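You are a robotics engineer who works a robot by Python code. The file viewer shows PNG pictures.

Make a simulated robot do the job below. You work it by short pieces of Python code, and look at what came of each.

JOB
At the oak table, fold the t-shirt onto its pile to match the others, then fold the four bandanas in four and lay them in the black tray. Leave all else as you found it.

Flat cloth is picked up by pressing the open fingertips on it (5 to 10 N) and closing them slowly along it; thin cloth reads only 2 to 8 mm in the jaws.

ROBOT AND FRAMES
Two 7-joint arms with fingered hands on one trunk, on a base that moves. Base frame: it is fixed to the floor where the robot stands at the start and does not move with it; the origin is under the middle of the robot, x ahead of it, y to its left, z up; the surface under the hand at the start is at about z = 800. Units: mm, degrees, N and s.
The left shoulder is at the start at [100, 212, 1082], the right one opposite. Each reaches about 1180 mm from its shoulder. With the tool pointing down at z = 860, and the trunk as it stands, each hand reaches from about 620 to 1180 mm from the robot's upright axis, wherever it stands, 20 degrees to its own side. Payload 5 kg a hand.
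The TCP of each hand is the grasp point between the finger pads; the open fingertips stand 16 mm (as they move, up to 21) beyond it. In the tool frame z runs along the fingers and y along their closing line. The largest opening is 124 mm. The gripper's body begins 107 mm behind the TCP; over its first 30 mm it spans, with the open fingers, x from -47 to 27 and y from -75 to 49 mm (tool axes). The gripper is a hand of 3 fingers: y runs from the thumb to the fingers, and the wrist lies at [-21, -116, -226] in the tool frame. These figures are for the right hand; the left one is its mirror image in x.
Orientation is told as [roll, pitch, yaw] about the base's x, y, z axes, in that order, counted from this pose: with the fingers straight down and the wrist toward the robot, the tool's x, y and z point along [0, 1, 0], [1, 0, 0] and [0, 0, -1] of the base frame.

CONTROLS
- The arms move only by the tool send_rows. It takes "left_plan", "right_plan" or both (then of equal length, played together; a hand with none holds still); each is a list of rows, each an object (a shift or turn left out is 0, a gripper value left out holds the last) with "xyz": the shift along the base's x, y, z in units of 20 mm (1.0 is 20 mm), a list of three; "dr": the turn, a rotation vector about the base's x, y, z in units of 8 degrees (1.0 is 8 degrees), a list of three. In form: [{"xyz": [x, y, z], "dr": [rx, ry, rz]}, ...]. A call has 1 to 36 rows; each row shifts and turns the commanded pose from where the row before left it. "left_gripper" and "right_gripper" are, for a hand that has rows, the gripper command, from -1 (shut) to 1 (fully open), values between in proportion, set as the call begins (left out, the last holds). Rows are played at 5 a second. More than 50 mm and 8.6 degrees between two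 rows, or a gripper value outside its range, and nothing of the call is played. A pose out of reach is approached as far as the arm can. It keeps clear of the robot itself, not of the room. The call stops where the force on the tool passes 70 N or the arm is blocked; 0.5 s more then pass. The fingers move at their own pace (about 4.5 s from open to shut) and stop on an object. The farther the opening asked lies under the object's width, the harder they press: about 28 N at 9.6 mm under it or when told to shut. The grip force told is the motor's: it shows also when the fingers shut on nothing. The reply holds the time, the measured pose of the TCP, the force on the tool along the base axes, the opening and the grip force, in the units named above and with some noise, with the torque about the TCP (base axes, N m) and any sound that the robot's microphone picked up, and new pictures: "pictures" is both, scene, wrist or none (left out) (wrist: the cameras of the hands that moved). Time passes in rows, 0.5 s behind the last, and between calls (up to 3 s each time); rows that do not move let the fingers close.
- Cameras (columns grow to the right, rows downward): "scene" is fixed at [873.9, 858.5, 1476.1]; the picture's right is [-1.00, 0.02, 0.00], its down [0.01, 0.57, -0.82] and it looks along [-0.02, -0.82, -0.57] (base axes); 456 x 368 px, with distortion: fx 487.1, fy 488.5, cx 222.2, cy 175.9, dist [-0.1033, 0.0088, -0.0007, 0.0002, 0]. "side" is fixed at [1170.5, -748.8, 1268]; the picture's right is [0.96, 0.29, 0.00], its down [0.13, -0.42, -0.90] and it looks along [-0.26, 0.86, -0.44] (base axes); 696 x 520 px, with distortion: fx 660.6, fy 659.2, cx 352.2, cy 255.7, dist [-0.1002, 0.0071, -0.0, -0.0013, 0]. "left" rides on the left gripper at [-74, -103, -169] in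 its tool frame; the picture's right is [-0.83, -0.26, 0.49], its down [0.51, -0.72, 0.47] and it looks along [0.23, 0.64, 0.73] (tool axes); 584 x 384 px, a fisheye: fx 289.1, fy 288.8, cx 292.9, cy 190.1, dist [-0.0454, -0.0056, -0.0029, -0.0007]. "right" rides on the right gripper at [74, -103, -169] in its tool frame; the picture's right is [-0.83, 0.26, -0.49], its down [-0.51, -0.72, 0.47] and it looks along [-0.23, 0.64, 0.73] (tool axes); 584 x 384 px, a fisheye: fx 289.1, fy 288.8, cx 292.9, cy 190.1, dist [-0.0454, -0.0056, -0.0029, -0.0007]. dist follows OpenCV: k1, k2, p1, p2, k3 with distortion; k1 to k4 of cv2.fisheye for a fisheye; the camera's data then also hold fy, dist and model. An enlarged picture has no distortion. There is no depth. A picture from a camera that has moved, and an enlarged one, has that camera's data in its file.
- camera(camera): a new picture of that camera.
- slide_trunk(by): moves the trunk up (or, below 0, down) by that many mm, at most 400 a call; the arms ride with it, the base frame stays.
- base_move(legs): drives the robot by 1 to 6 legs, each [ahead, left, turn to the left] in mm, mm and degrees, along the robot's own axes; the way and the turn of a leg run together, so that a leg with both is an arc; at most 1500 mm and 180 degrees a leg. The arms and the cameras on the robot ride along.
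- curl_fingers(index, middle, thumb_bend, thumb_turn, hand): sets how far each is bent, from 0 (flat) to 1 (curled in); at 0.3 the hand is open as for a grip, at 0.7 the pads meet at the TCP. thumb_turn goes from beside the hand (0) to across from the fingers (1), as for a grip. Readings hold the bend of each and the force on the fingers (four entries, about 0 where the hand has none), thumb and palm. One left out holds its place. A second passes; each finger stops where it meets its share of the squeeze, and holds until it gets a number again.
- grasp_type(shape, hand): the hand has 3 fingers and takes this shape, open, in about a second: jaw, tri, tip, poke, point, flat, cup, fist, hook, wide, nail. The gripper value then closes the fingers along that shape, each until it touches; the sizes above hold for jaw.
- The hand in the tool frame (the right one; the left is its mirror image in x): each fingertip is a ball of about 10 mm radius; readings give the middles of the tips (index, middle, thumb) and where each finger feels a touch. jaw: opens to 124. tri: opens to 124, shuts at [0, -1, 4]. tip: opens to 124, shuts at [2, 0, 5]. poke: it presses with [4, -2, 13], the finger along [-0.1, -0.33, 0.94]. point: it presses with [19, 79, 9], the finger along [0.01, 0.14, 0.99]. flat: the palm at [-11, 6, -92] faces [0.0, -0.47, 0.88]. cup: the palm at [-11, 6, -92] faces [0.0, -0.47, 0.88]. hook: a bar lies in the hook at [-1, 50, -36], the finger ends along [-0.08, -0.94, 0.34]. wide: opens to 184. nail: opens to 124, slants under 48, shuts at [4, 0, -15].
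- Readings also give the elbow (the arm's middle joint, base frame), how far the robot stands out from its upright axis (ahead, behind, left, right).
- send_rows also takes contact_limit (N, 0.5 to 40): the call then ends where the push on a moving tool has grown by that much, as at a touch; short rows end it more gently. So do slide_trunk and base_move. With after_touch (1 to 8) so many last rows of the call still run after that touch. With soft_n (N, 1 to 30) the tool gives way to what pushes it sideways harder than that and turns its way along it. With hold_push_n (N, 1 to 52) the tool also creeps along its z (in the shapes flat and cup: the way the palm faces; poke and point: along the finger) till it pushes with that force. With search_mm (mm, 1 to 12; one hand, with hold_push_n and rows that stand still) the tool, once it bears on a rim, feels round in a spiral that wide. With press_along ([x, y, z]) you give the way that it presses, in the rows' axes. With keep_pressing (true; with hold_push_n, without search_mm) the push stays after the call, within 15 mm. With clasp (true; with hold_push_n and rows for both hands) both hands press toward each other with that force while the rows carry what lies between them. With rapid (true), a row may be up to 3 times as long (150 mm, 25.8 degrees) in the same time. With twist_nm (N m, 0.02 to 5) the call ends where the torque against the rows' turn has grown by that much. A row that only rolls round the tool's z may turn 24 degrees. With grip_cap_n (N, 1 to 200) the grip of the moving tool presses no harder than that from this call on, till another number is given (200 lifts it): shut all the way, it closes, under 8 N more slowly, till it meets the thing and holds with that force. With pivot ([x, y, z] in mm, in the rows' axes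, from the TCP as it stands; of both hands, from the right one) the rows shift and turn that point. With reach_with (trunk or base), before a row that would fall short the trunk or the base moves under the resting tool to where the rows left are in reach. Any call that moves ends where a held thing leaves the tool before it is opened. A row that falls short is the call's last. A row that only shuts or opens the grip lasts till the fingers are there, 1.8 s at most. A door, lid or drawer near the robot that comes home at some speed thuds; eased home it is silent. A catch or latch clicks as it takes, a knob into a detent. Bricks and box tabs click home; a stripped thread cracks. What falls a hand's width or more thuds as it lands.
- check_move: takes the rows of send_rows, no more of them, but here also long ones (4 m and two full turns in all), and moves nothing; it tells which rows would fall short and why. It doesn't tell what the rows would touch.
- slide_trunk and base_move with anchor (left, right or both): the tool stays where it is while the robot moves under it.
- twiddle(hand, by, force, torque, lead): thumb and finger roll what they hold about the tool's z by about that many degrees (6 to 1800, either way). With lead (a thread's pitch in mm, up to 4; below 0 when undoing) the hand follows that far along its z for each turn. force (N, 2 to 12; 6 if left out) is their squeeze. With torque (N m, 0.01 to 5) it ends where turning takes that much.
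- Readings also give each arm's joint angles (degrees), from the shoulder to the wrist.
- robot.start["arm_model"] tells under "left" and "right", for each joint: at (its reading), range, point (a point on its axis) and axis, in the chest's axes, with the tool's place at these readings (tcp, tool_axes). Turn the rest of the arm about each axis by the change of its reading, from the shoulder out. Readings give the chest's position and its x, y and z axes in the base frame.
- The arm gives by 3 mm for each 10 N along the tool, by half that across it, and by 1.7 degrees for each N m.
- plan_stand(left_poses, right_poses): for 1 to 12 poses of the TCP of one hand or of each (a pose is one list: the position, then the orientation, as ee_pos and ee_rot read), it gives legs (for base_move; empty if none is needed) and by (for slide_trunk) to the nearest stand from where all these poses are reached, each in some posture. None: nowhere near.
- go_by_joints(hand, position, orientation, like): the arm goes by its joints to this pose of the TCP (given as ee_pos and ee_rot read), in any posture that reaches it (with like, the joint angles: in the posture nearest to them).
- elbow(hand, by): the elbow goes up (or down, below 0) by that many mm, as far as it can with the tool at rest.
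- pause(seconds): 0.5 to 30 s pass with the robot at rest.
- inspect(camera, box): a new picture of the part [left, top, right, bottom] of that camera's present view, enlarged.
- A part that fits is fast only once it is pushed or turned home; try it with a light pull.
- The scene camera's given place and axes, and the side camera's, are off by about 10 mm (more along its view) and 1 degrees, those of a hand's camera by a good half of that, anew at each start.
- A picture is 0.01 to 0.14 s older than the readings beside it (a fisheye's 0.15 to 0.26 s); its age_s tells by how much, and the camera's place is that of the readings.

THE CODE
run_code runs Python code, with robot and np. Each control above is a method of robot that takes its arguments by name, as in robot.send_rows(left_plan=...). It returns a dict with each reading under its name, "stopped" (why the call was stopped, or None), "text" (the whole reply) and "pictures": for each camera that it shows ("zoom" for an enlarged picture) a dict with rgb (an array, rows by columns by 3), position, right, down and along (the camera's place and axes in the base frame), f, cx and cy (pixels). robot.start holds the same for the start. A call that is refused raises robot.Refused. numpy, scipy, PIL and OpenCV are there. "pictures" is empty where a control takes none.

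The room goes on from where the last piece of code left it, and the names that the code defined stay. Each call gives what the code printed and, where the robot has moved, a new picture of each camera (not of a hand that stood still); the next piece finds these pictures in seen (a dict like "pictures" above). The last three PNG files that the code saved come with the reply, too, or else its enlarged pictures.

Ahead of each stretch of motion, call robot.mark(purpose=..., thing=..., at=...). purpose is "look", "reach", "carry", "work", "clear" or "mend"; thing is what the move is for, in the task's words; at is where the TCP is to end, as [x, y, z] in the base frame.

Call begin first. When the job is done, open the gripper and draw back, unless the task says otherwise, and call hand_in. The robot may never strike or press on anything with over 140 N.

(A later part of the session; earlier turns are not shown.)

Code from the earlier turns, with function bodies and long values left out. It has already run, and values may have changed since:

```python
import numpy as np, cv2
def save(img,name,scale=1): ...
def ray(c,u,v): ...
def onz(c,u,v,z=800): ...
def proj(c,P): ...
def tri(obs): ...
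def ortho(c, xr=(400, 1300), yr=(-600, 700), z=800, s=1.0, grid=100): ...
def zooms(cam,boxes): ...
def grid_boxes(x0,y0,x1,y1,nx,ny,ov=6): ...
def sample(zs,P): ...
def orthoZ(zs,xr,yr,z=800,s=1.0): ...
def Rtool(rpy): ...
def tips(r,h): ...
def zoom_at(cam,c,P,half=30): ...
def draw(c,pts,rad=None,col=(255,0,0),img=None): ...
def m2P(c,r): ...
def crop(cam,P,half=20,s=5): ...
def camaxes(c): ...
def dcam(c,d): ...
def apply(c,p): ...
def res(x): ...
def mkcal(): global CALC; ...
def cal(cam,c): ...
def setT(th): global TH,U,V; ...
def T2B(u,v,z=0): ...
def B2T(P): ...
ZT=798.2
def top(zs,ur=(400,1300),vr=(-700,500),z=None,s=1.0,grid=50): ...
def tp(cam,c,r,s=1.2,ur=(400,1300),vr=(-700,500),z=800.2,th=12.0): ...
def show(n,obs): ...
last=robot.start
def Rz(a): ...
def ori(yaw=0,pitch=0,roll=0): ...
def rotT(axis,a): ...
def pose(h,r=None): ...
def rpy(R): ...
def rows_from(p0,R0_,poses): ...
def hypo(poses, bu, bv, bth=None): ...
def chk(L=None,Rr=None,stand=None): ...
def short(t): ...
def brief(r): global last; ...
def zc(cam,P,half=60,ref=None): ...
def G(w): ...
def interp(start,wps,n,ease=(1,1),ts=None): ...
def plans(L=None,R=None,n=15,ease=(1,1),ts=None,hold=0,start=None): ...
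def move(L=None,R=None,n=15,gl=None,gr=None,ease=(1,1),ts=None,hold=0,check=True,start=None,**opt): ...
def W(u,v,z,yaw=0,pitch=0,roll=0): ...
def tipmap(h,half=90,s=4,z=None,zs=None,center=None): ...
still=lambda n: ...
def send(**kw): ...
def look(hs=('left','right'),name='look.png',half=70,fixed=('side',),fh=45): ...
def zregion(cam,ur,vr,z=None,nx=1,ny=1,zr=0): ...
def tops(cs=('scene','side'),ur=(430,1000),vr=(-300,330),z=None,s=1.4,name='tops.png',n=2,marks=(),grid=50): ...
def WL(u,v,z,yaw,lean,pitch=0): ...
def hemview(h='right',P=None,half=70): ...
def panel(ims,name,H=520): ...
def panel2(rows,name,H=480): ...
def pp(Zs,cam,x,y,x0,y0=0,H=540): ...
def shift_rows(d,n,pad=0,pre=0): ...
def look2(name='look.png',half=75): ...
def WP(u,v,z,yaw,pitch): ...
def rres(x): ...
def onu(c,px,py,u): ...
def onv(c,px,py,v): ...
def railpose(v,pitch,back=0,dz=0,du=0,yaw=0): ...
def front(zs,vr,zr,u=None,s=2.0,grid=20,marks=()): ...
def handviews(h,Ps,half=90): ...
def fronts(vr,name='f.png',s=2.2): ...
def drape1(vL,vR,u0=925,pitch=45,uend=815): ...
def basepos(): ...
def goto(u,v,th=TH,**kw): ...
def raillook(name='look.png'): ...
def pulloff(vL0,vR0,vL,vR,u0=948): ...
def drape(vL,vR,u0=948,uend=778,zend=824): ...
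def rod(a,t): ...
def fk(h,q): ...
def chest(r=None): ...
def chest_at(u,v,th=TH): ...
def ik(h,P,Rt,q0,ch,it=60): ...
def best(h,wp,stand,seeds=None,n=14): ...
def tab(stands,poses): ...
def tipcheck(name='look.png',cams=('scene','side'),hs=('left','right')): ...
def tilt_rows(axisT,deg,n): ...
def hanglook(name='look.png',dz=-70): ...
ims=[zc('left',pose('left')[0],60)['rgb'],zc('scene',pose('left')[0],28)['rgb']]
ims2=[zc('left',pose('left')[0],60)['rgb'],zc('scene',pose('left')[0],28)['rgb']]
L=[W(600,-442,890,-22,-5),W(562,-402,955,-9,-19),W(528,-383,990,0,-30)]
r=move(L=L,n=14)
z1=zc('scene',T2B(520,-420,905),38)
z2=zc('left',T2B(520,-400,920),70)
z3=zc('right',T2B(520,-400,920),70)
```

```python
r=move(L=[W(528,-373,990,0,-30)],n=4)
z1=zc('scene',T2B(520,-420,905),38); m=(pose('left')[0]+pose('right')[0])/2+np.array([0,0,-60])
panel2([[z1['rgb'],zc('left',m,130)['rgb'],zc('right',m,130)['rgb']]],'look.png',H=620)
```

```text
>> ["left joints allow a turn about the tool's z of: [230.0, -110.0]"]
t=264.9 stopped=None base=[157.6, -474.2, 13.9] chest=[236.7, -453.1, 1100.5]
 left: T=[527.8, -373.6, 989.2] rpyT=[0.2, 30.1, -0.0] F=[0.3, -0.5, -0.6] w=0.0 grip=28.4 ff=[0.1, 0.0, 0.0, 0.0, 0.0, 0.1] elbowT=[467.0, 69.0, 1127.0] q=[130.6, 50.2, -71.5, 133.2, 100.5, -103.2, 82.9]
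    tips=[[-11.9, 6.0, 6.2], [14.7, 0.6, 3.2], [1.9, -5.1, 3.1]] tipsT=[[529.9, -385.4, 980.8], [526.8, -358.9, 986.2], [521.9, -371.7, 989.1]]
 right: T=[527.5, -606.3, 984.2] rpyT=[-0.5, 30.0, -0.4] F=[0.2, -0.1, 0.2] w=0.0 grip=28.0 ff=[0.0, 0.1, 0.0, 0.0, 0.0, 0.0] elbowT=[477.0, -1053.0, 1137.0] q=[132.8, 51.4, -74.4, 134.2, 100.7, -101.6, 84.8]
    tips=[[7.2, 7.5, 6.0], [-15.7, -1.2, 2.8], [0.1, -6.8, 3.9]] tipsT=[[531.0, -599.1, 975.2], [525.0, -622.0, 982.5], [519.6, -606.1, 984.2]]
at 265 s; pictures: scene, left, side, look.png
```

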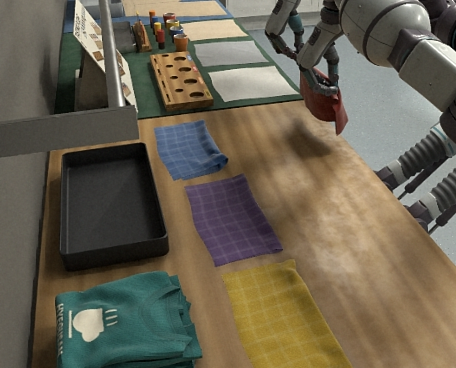

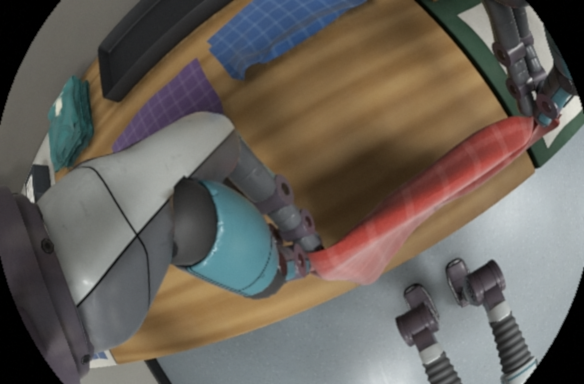

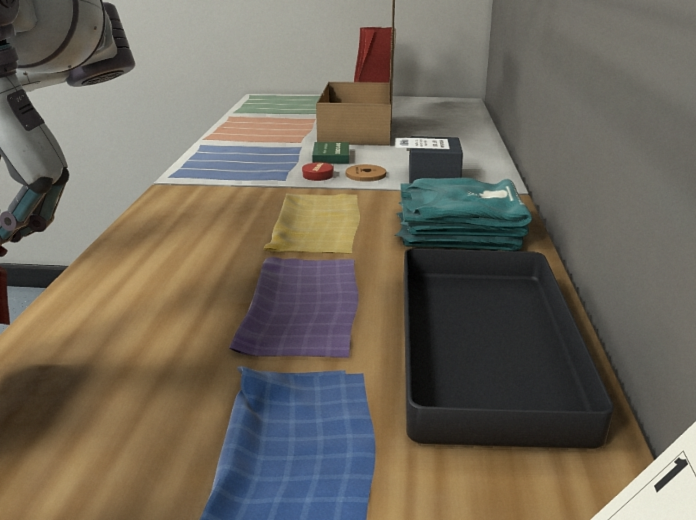

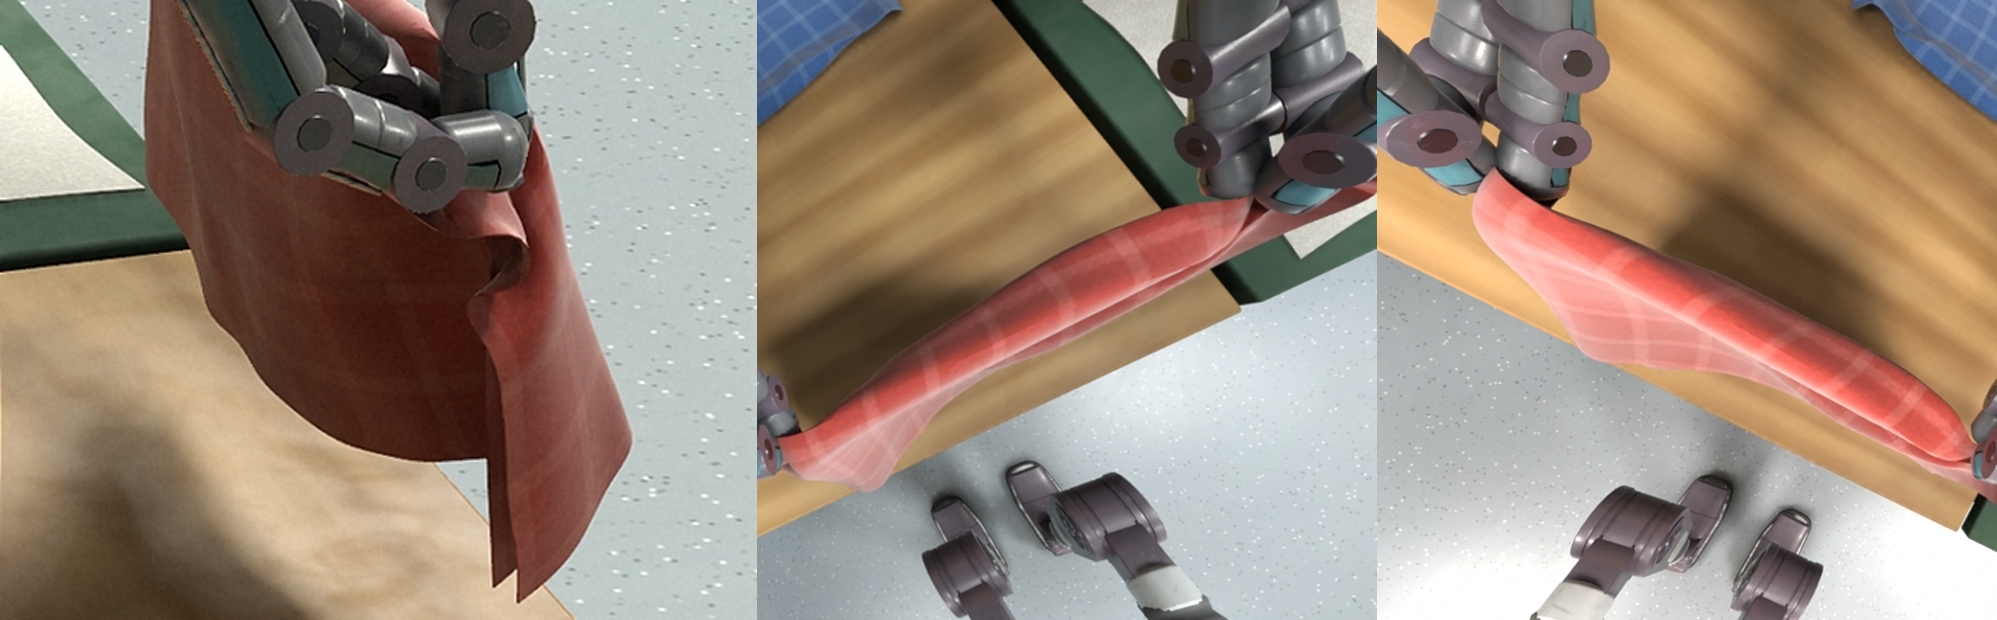

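```python
pts=[(533,965),(553,938),(595,906),(650,858),(700,825)]
L=[W(u,-366,z+5,0,-30) for (u,z) in pts]; R=[W(u,-600,z,0,-30) for (u,z) in pts]
L[0]=W(533,-370,970,0,-30); R[0]=W(533,-603.5,965,0,-30)
robot.mark(purpose='work',thing='red bandana',at=[float(a) for a in L[-1][0]])
r=move(L=L,R=R,n=19)
if r:
    m=T2B(630,-483,803)
    panel2([[zc('left',m,150)['rgb'],zc('right',m,150)['rgb'],zc('scene',m,55)['rgb']]],'look.png',H=620)
```

```text
>> ["left joints allow a turn about the tool's z of: [200.0, -140.0]", "right joints allow a turn about the tool's z of: [140.0, -210.0]"]
t=269.7 stopped=None base=[157.6, -474.1, 13.9] chest=[237.9, -452.6, 1095.3]
 left: T=[700.5, -365.5, 830.5] rpyT=[-0.0, 29.7, 0.4] F=[0.1, -0.8, -0.4] w=0.0 grip=28.0 ff=[0.0, 0.1, 0.0, 0.0, 0.0, 0.0] elbowT=[495.0, 40.0, 1040.0] q=[118.4, 45.6, -80.2, 112.6, 79.8, -92.9, 65.3]
    tips=[[-11.9, 6.0, 6.2], [14.7, 0.6, 3.2], [1.9, -5.1, 3.1]] tipsT=[[702.7, -377.4, 822.1], [699.3, -350.8, 827.4], [694.5, -363.6, 830.3]]
 right: T=[700.4, -599.7, 824.7] rpyT=[0.1, 30.1, -0.0] F=[-0.1, 0.2, 0.1] w=0.0 grip=28.0 ff=[0.0, 0.1, 0.0, 0.1, 0.1, 0.0] elbowT=[514.0, -1016.0, 1050.0] q=[120.4, 45.5, -83.4, 112.9, 80.7, -91.1, 67.7]
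    tips=[[7.1, 6.7, 5.2], [-15.7, -1.2, 2.8], [0.1, -6.8, 3.9]] tipsT=[[703.6, -592.6, 816.9], [697.9, -615.4, 822.9], [692.6, -599.6, 824.7]]
at 270 s; pictures: scene, right, left, side, look.png
```

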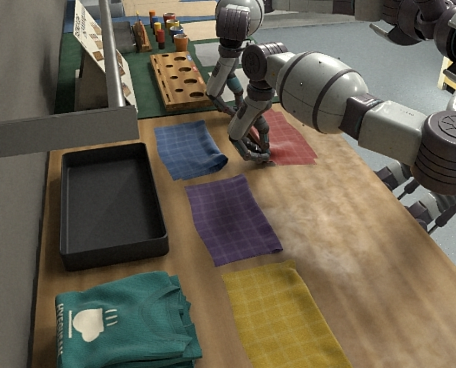

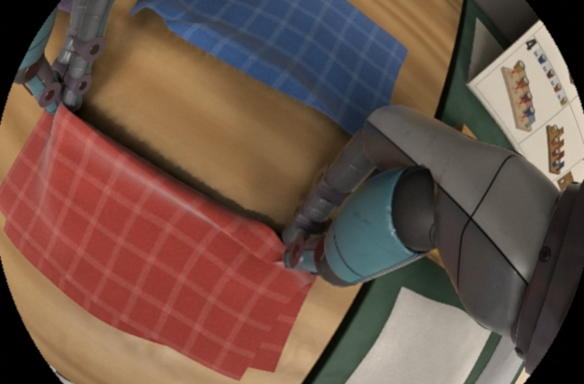

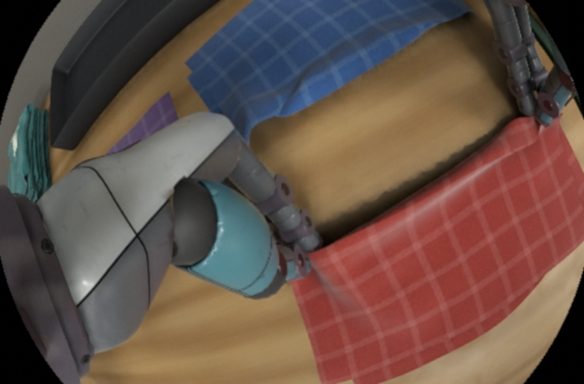

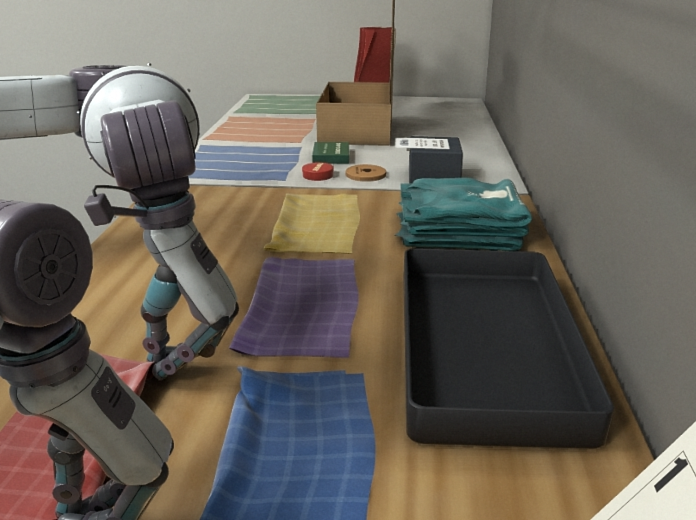

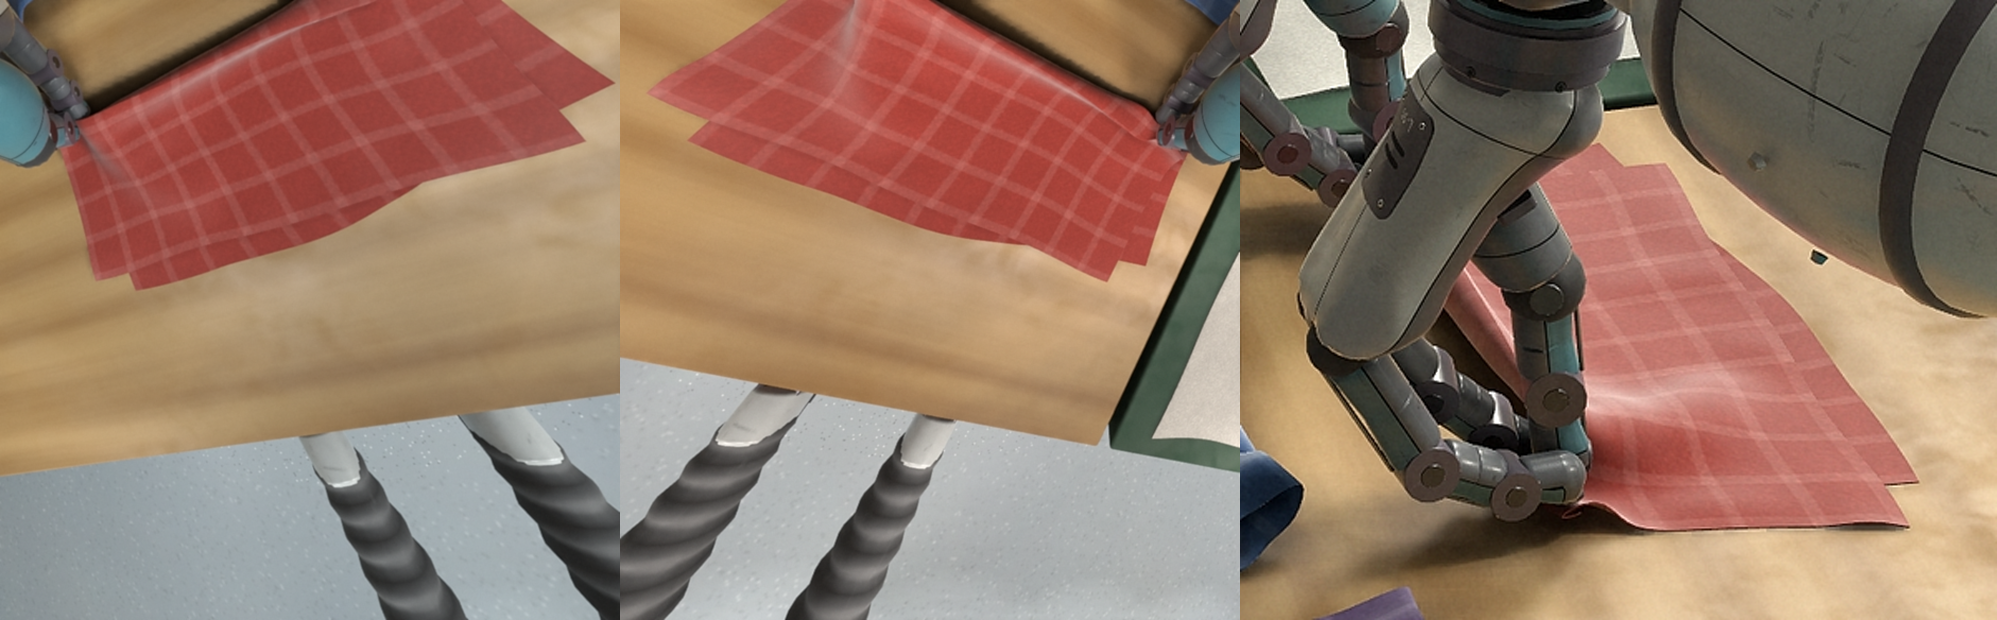

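```python
tops(cs=('left','right'),ur=(500,780),vr=(-680,-300),s=2.3,n=2,grid=20)
```

```text
at 270 s; pictures: tops.png
```

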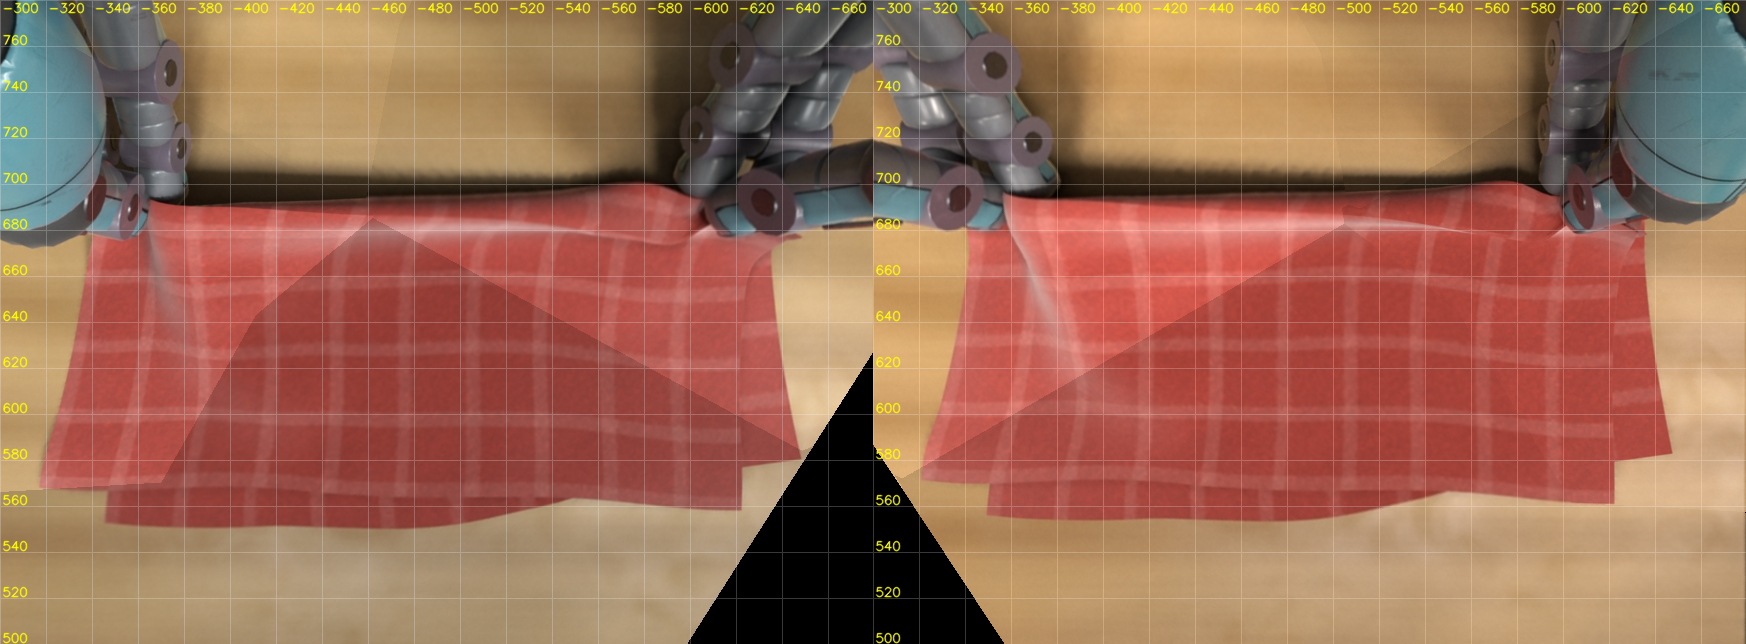

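```python
L=[W(702,-366,835,0,-30),W(712,-366,860,0,-29),W(630,-374,885,0,-25),W(548,-384,848,0,-22)]
R=[W(702,-600,830,0,-30),W(712,-600,855,0,-29),W(633,-610,880,0,-25),W(554,-620,842,0,-22)]
print(short(robot.check_move(**plans(L+[W(548,-384,818,0,-22)],R+[W(554,-620,812,0,-22)],24))['text']))
robot.mark(purpose='mend',thing='red bandana',at=[float(a) for a in L[-1][0]])
r=move(L=L,R=R,n=18,ts=[0.2,0.4,0.7,1.0],ease=(0,1),gl=15,gr=15)
if r:
    o=[]
    for h in ('left','right'):
        zs=zregion(h,(500,760),(-680,-300),ZT+2,2,2); im=top(zs,(500,760),(-680,-300),z=ZT+2,s=2.4,grid=20)
        for hh in ('left','right'):
            for t in tips(last,hh):
                u,v,_=B2T(t); cv2.circle(im,(int((-300-v)*2.4),int((760-u)*2.4)),3,(0,0,255),-1)
        o.append(im)
    save(np.hstack(o),'tops.png')
```

```text
every row is in reach
>> ["left joints allow a turn about the tool's z of: [250.0, -120.0]", "right joints allow a turn about the tool's z of: [120.0, -250.0]"]
t=273.8 stopped=None base=[157.6, -474.1, 13.9] chest=[237.7, -452.7, 1095.0]
 left: T=[548.0, -384.1, 847.8] rpyT=[0.0, 21.8, -0.2] F=[0.1, 0.0, -0.1] w=13.9 grip=0.0 ff=[0.0, 0.0, 0.0, 0.1, 0.1, 0.0] elbowT=[464.0, 73.0, 1048.0] q=[119.0, 51.1, -79.3, 139.2, 75.6, -95.6, 84.9]
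    tips=[[-8.1, 16.9, 5.0], [15.1, 16.8, 4.4], [0.2, -19.1, 3.5]] tipsT=[[561.8, -392.3, 836.9], [562.0, -369.1, 837.5], [528.9, -383.9, 851.6]]
 right: T=[554.5, -620.8, 842.0] rpyT=[0.1, 21.9, -0.0] F=[0.0, -0.4, 0.1] w=15.2 grip=0.0 ff=[0.0, 0.0, 0.1, 0.0, 0.1, 0.1] elbowT=[453.0, -1077.0, 1060.0] q=[120.9, 55.9, -82.2, 139.6, 75.5, -92.8, 83.6]
    tips=[[8.0, 17.1, 5.0], [-14.8, 17.0, 5.3], [-0.1, -18.7, 3.4]] tipsT=[[568.5, -612.8, 831.0], [568.3, -635.6, 830.7], [535.9, -620.9, 845.8]]
at 274 s; pictures: scene, right, left, side, tops.png
```

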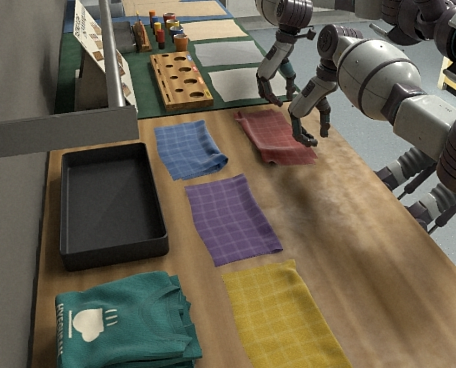

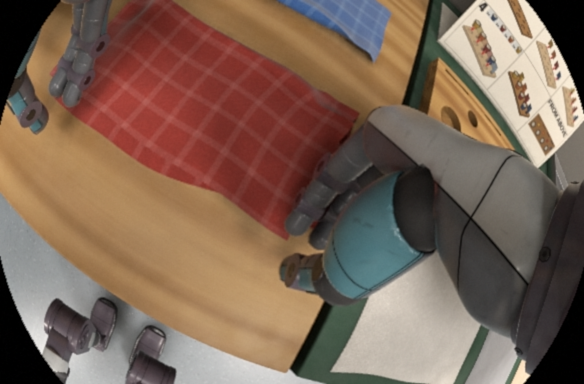

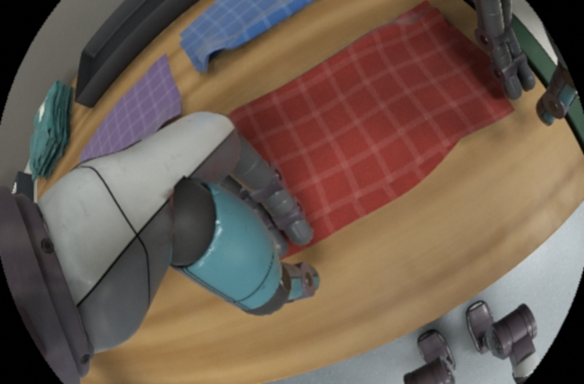

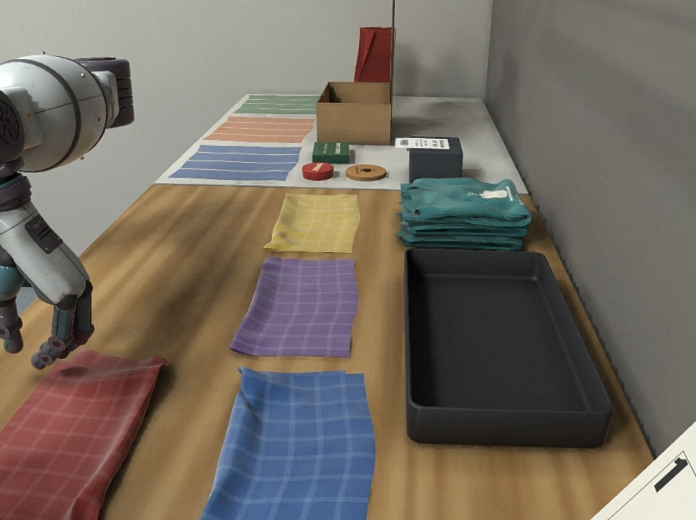

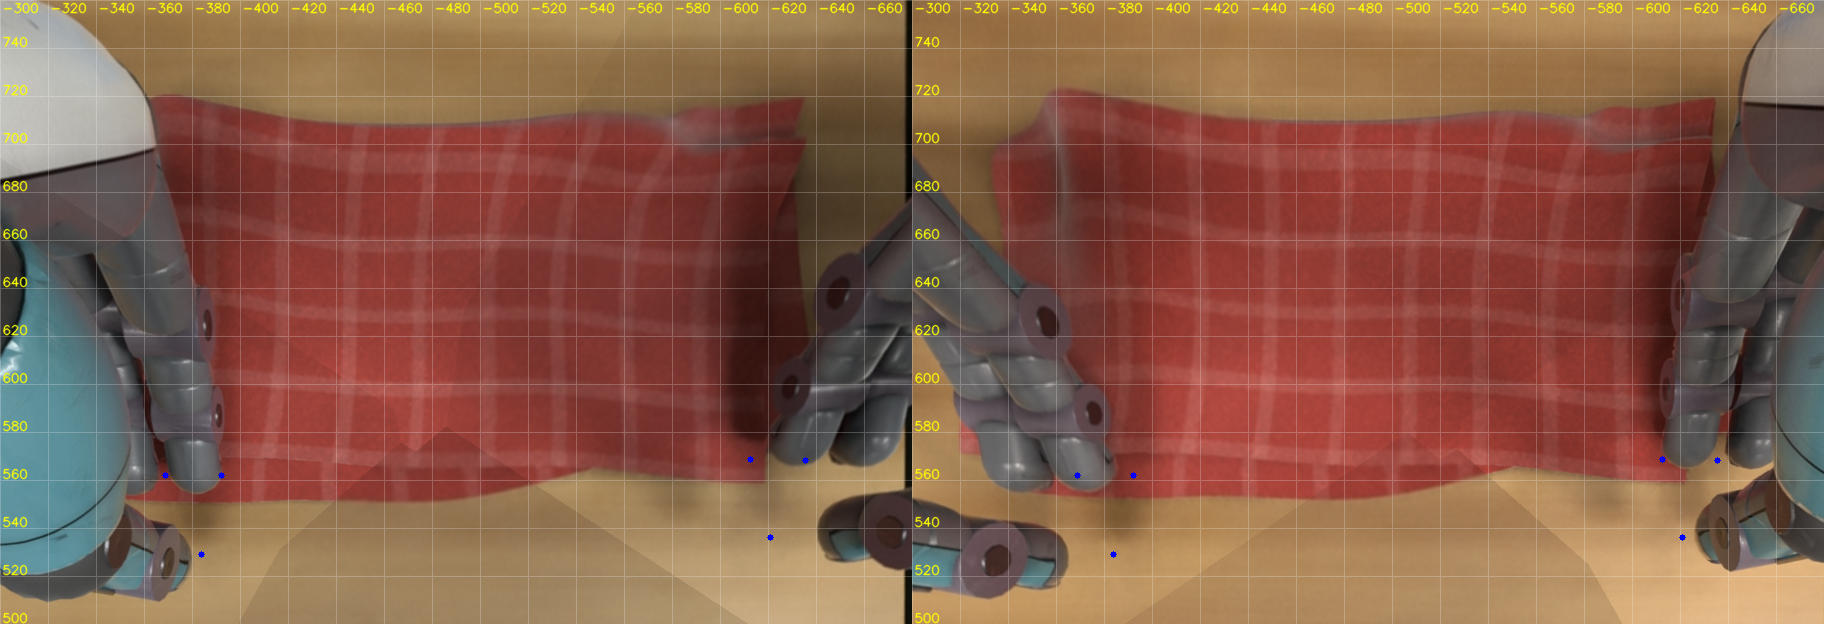

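```python
r=send(left_plan=shift_rows((-2.5,0,-20),5,pad=3),right_plan=shift_rows((-2.5,3.5,-20),5,pad=3),hold_push_n=5,press_along=[0,0,-1])
def redtop(name='tops.png',ur=(500,760),vr=(-680,-300),s=2.4,cams=('left','right'),z=None):
    o=[]; z=z or ZT+2
    for h in cams:
        zs=zregion(h,ur,vr,z,2,2); im=top(zs,ur,vr,z=z,s=s,grid=20)
        for hh in ('left','right'):
            for t in tips(last,hh):
                u,v,_=B2T(t); cv2.circle(im,(int((vr[1]-v)*s),int((ur[1]-u)*s)),3,(0,0,255),-1)
        o.append(im)
    save(np.hstack(o),name)
panel2([[zc('left',tips(last,'left')[0],40)['rgb'],zc('scene',tips(last,'left')[0],20)['rgb'],zc('right',tips(last,'right')[0],40)['rgb'],zc('left',tips(last,'right')[0],28)['rgb']]],'look.png',H=460)
```

```text
t=275.9 stopped=None base=[157.5, -474.2, 13.9] chest=[237.1, -453.0, 1095.1]
 left: T=[545.6, -384.7, 824.1] rpyT=[-0.0, 21.6, -0.2] F=[-0.3, 1.0, 7.2] w=13.3 grip=0.0 ff=[0.0, 0.0, 0.1, 0.0, 0.1, 0.0] elbowT=[461.0, 74.0, 1033.0] q=[116.5, 51.3, -80.6, 139.6, 72.0, -94.6, 85.1]
    tips=[[-8.4, 15.4, 5.2], [16.0, 17.7, 5.4], [0.2, -19.1, 3.5]] tipsT=[[558.0, -393.2, 813.6], [560.1, -368.8, 812.6], [526.5, -384.4, 827.9]]
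 right: T=[552.8, -616.8, 817.9] rpyT=[0.2, 21.8, 0.0] F=[0.5, -1.9, 6.6] w=15.5 grip=0.1 ff=[0.0, 0.1, 0.1, 0.0, 0.0, 0.0] elbowT=[455.0, -1074.0, 1045.0] q=[118.3, 55.4, -83.4, 139.8, 71.9, -91.8, 84.3]
    tips=[[9.0, 15.2, 4.1], [-16.3, 17.3, 5.1], [-0.5, -16.8, 3.1]] tipsT=[[565.4, -607.8, 808.5], [566.9, -633.1, 806.7], [536.0, -617.3, 821.3]]
at 276 s; pictures: scene, right, left, side, look.png
```

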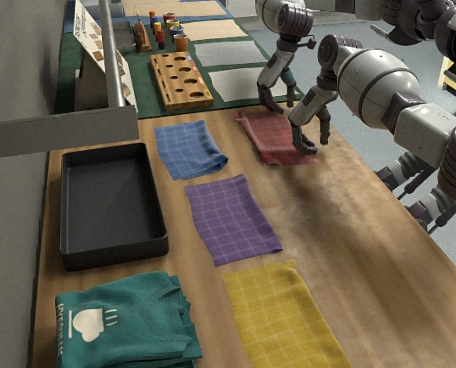

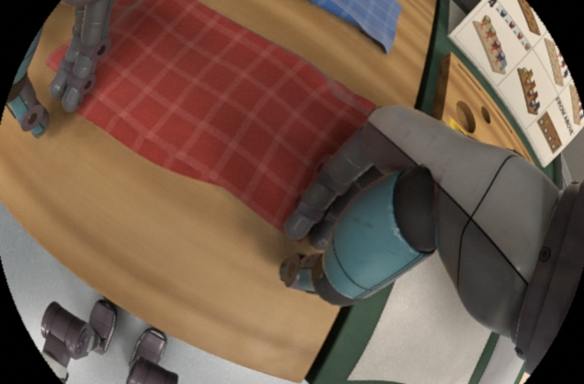

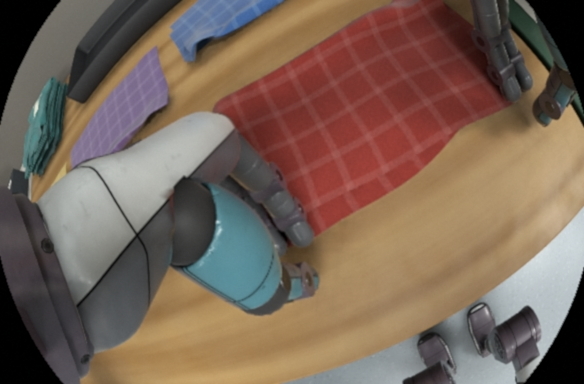

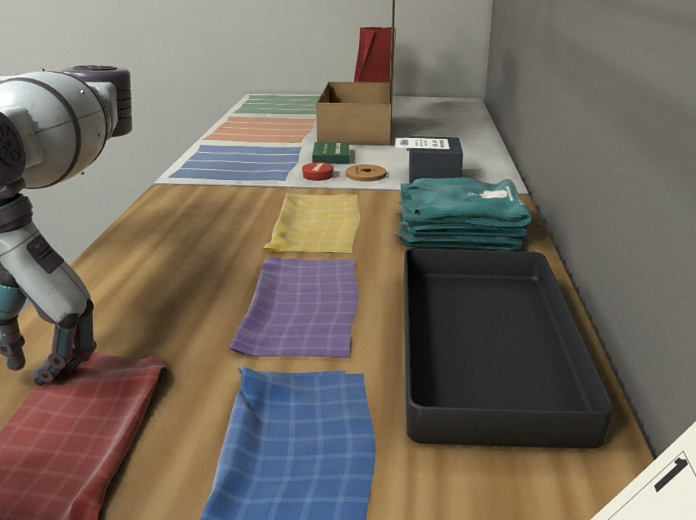

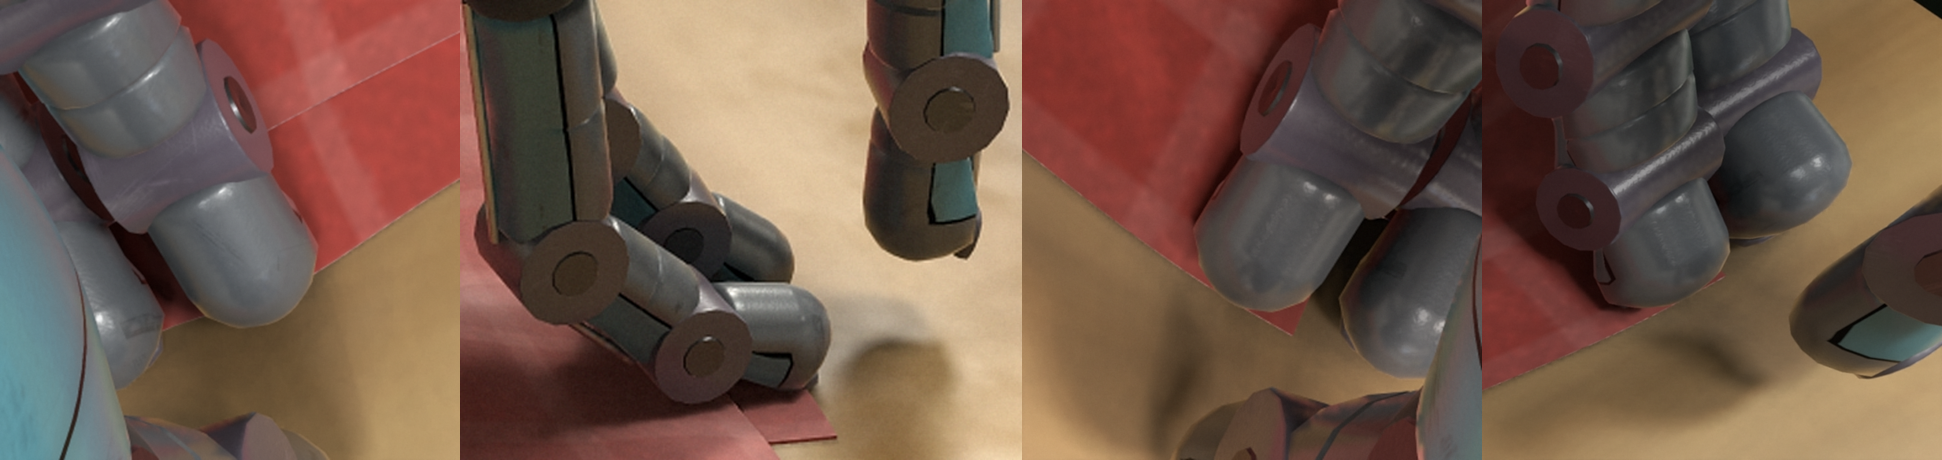

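```python
robot.mark(purpose='mend',thing='red bandana',at=[float(a) for a in T2B(549,-372,824)])
r=send(left_plan=shift_rows((3,13,0),8,pad=1),right_plan=shift_rows((4,-13,0),8,pad=1),hold_push_n=4,press_along=[0,0,-1])
redtop()
panel2([[zc('scene',T2B(620,-400,803),40)['rgb'],zc('left',T2B(600,-610,803),50)['rgb'],zc('right',T2B(600,-360,803),50)['rgb']]],'look.png',H=560)
```

```text
t=278.0 stopped=None base=[157.6, -474.1, 13.9] chest=[237.5, -452.8, 1095.0]
 left: T=[548.2, -371.8, 825.6] rpyT=[-0.1, 21.9, -0.4] F=[0.8, 0.2, 5.2] w=13.3 grip=0.2 ff=[0.1, 0.0, 0.0, 0.1, 0.1, 0.0] elbowT=[449.0, 85.0, 1035.0] q=[116.4, 53.2, -80.1, 139.4, 72.6, -94.0, 83.0]
    tips=[[-8.0, 17.6, 4.8], [16.0, 17.1, 5.1], [0.2, -19.1, 3.5]] tipsT=[[562.7, -379.9, 814.6], [562.3, -355.9, 814.5], [529.2, -371.5, 829.5]]
 right: T=[556.7, -629.6, 820.9] rpyT=[0.3, 21.9, 0.2] F=[-0.6, 0.7, 4.0] w=15.8 grip=0.1 ff=[0.1, 0.0, 0.1, 0.0, 0.0, 0.0] elbowT=[442.0, -1085.0, 1047.0] q=[118.3, 57.4, -82.8, 139.5, 72.5, -91.2, 82.1]
    tips=[[7.5, 19.5, 5.6], [-14.9, 17.0, 5.1], [-0.5, -16.8, 3.1]] tipsT=[[572.7, -622.0, 808.5], [570.6, -644.4, 809.8], [540.0, -630.1, 824.3]]
at 278 s; pictures: scene, right, left, side, tops.png, look.png
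```

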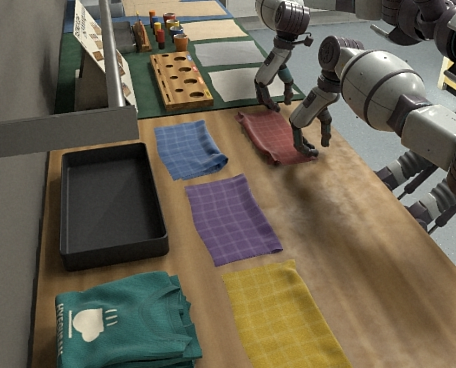

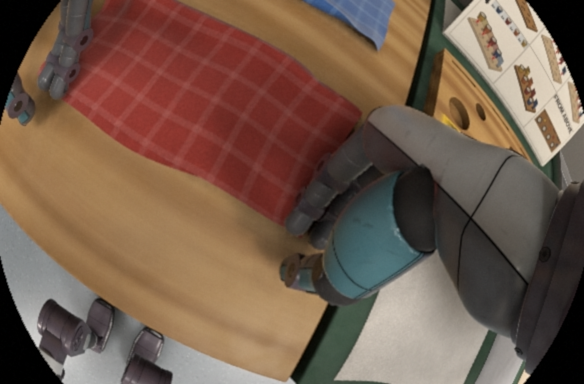

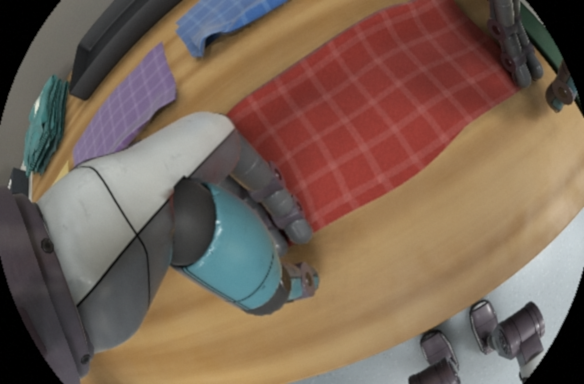

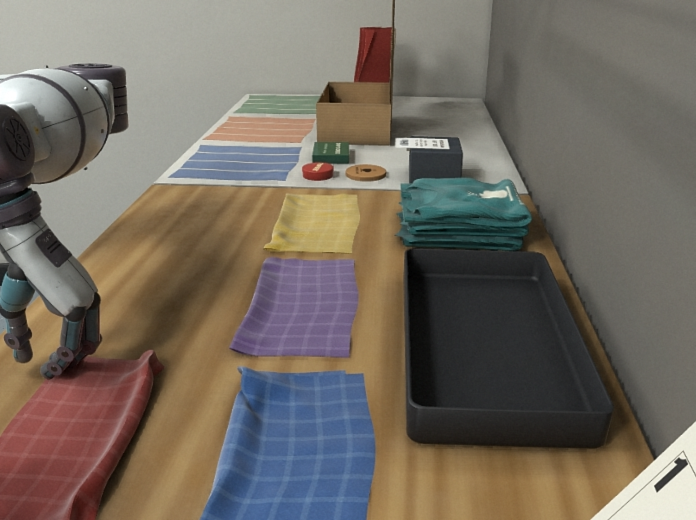

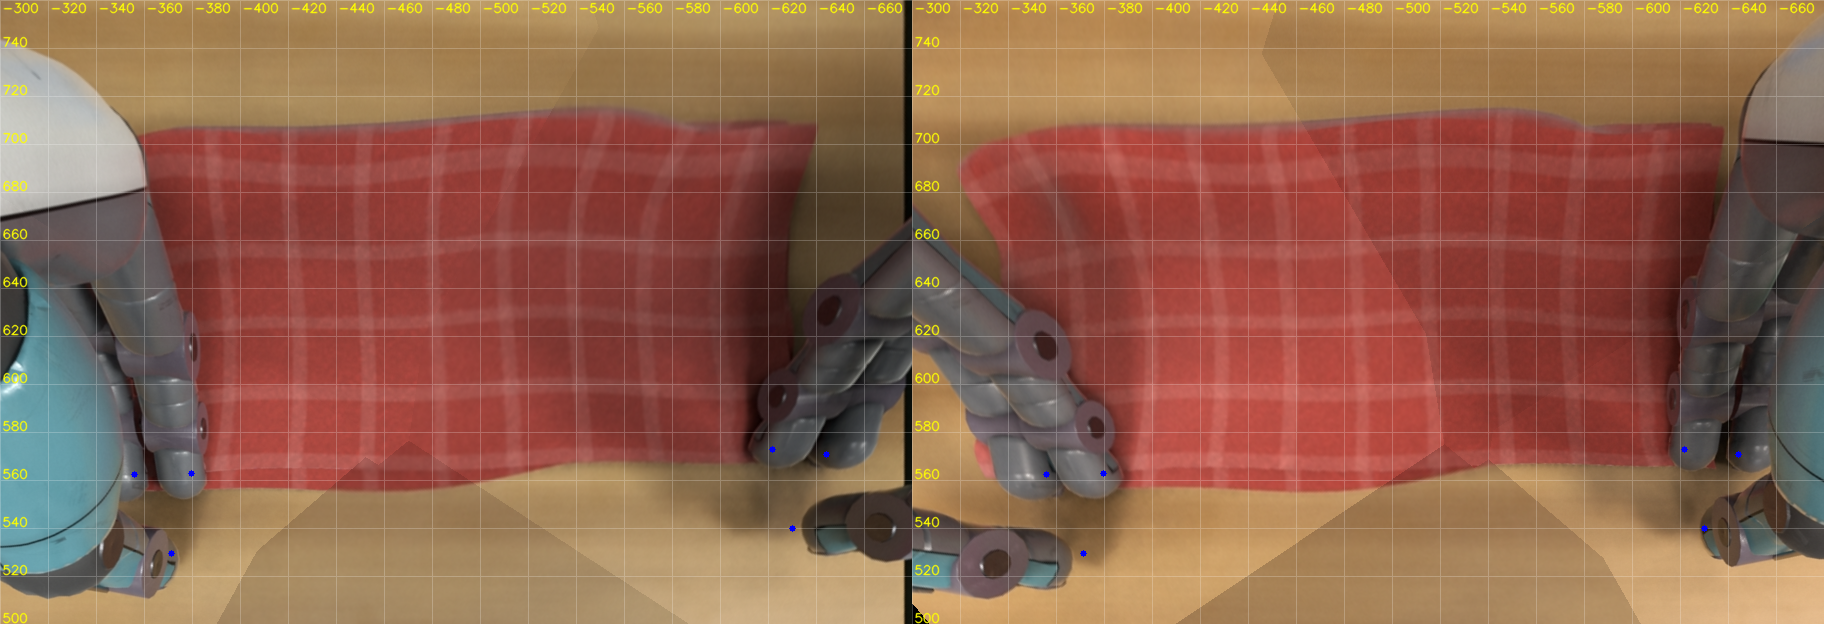

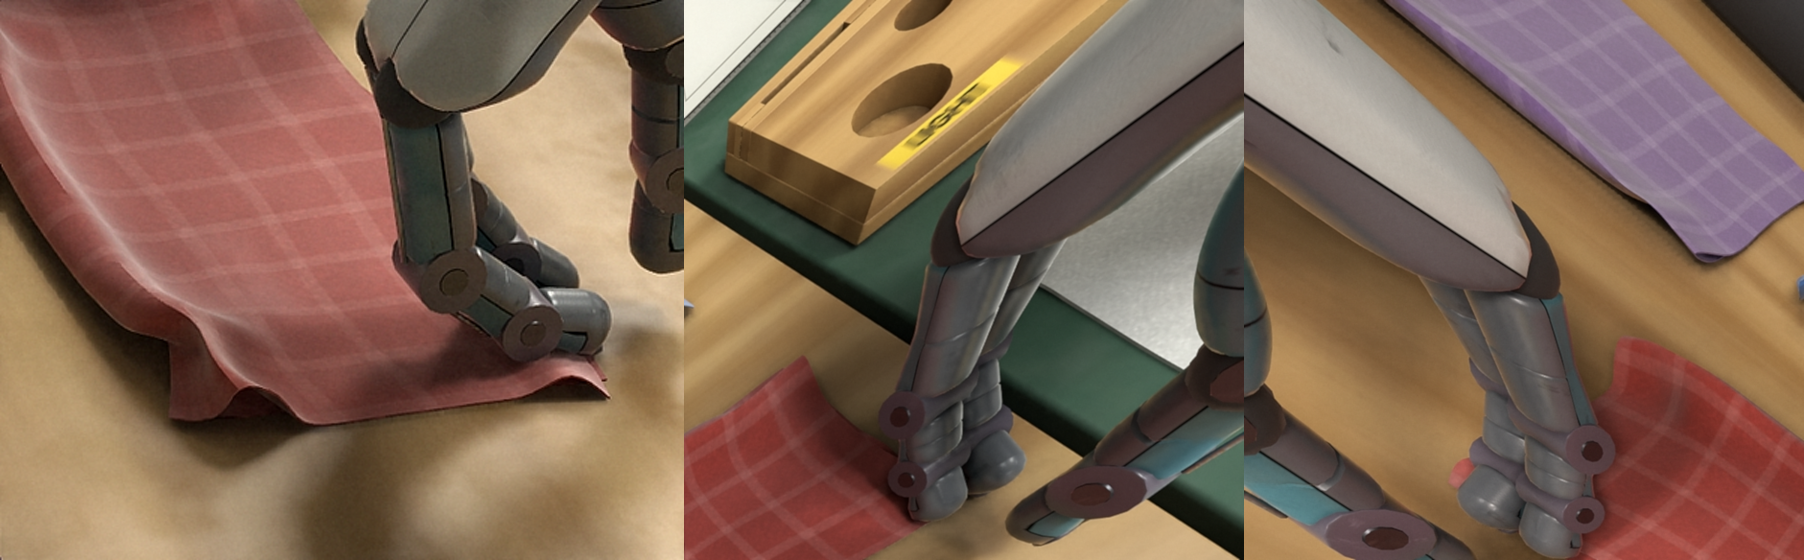

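```python
L=[W(551,-373,862,-3,-19),W(615,-415,898,-45,-6),W(682,-475,868,-85,0),W(686,-482,845,-90,0)]
R=[W(559,-629,857,3,-19),W(576,-570,890,45,-8),W(582,-492,861,85,0),W(582,-482,838,90,0)]
ts=[0.15,0.5,0.85,1.0]
print(short(robot.check_move(**plans(L+[W(686,-482,816,-90,0)],R+[W(582,-482,810,90,0)],30))['text']))
robot.mark(purpose='reach',thing='red bandana',at=[float(a) for a in L[-1][0]])
r=move(L=L,R=R,n=22,ts=ts,gl=48,gr=48)
if r: redtop(cams=('left','right','scene'),s=1.7)
```

```text
every row is in reach
>> ["left joints allow a turn about the tool's z of: [160.0, -80.0]", "right joints allow a turn about the tool's z of: [150.0, -80.0]"]
t=282.8 stopped=None base=[157.6, -474.1, 13.9] chest=[238.4, -452.7, 1093.6]
 left: T=[685.8, -481.2, 843.2] rpyT=[0.0, 0.2, -89.8] F=[-0.1, -0.1, -0.3] w=45.9 grip=0.1 ff=[0.0, 0.0, 0.0, 0.0, 0.0, 0.0] elbowT=[505.0, 22.0, 996.0] q=[111.5, 42.5, -73.3, 112.9, 96.9, -66.2, -24.4]
    tips=[[-9.0, 34.7, 4.9], [16.2, 33.0, 5.2], [-0.1, -35.4, 3.7]] tipsT=[[676.9, -516.0, 838.2], [702.1, -514.2, 837.9], [685.5, -445.8, 839.6]]
 right: T=[582.4, -482.8, 836.4] rpyT=[-0.3, 0.1, 89.9] F=[0.3, -0.6, 0.1] w=47.4 grip=0.1 ff=[0.0, 0.0, 0.0, 0.0, 0.0, 0.0] elbowT=[501.0, -1026.0, 1010.0] q=[113.3, 47.0, -78.1, 128.6, 90.1, -60.8, -9.9]
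    tips=[[9.4, 33.3, 5.3], [-14.5, 34.5, 5.9], [0.1, -34.8, 3.4]] tipsT=[[573.1, -449.5, 831.0], [597.0, -448.3, 830.5], [582.3, -517.6, 833.1]]
at 283 s; pictures: scene, right, left, side, tops.png
```

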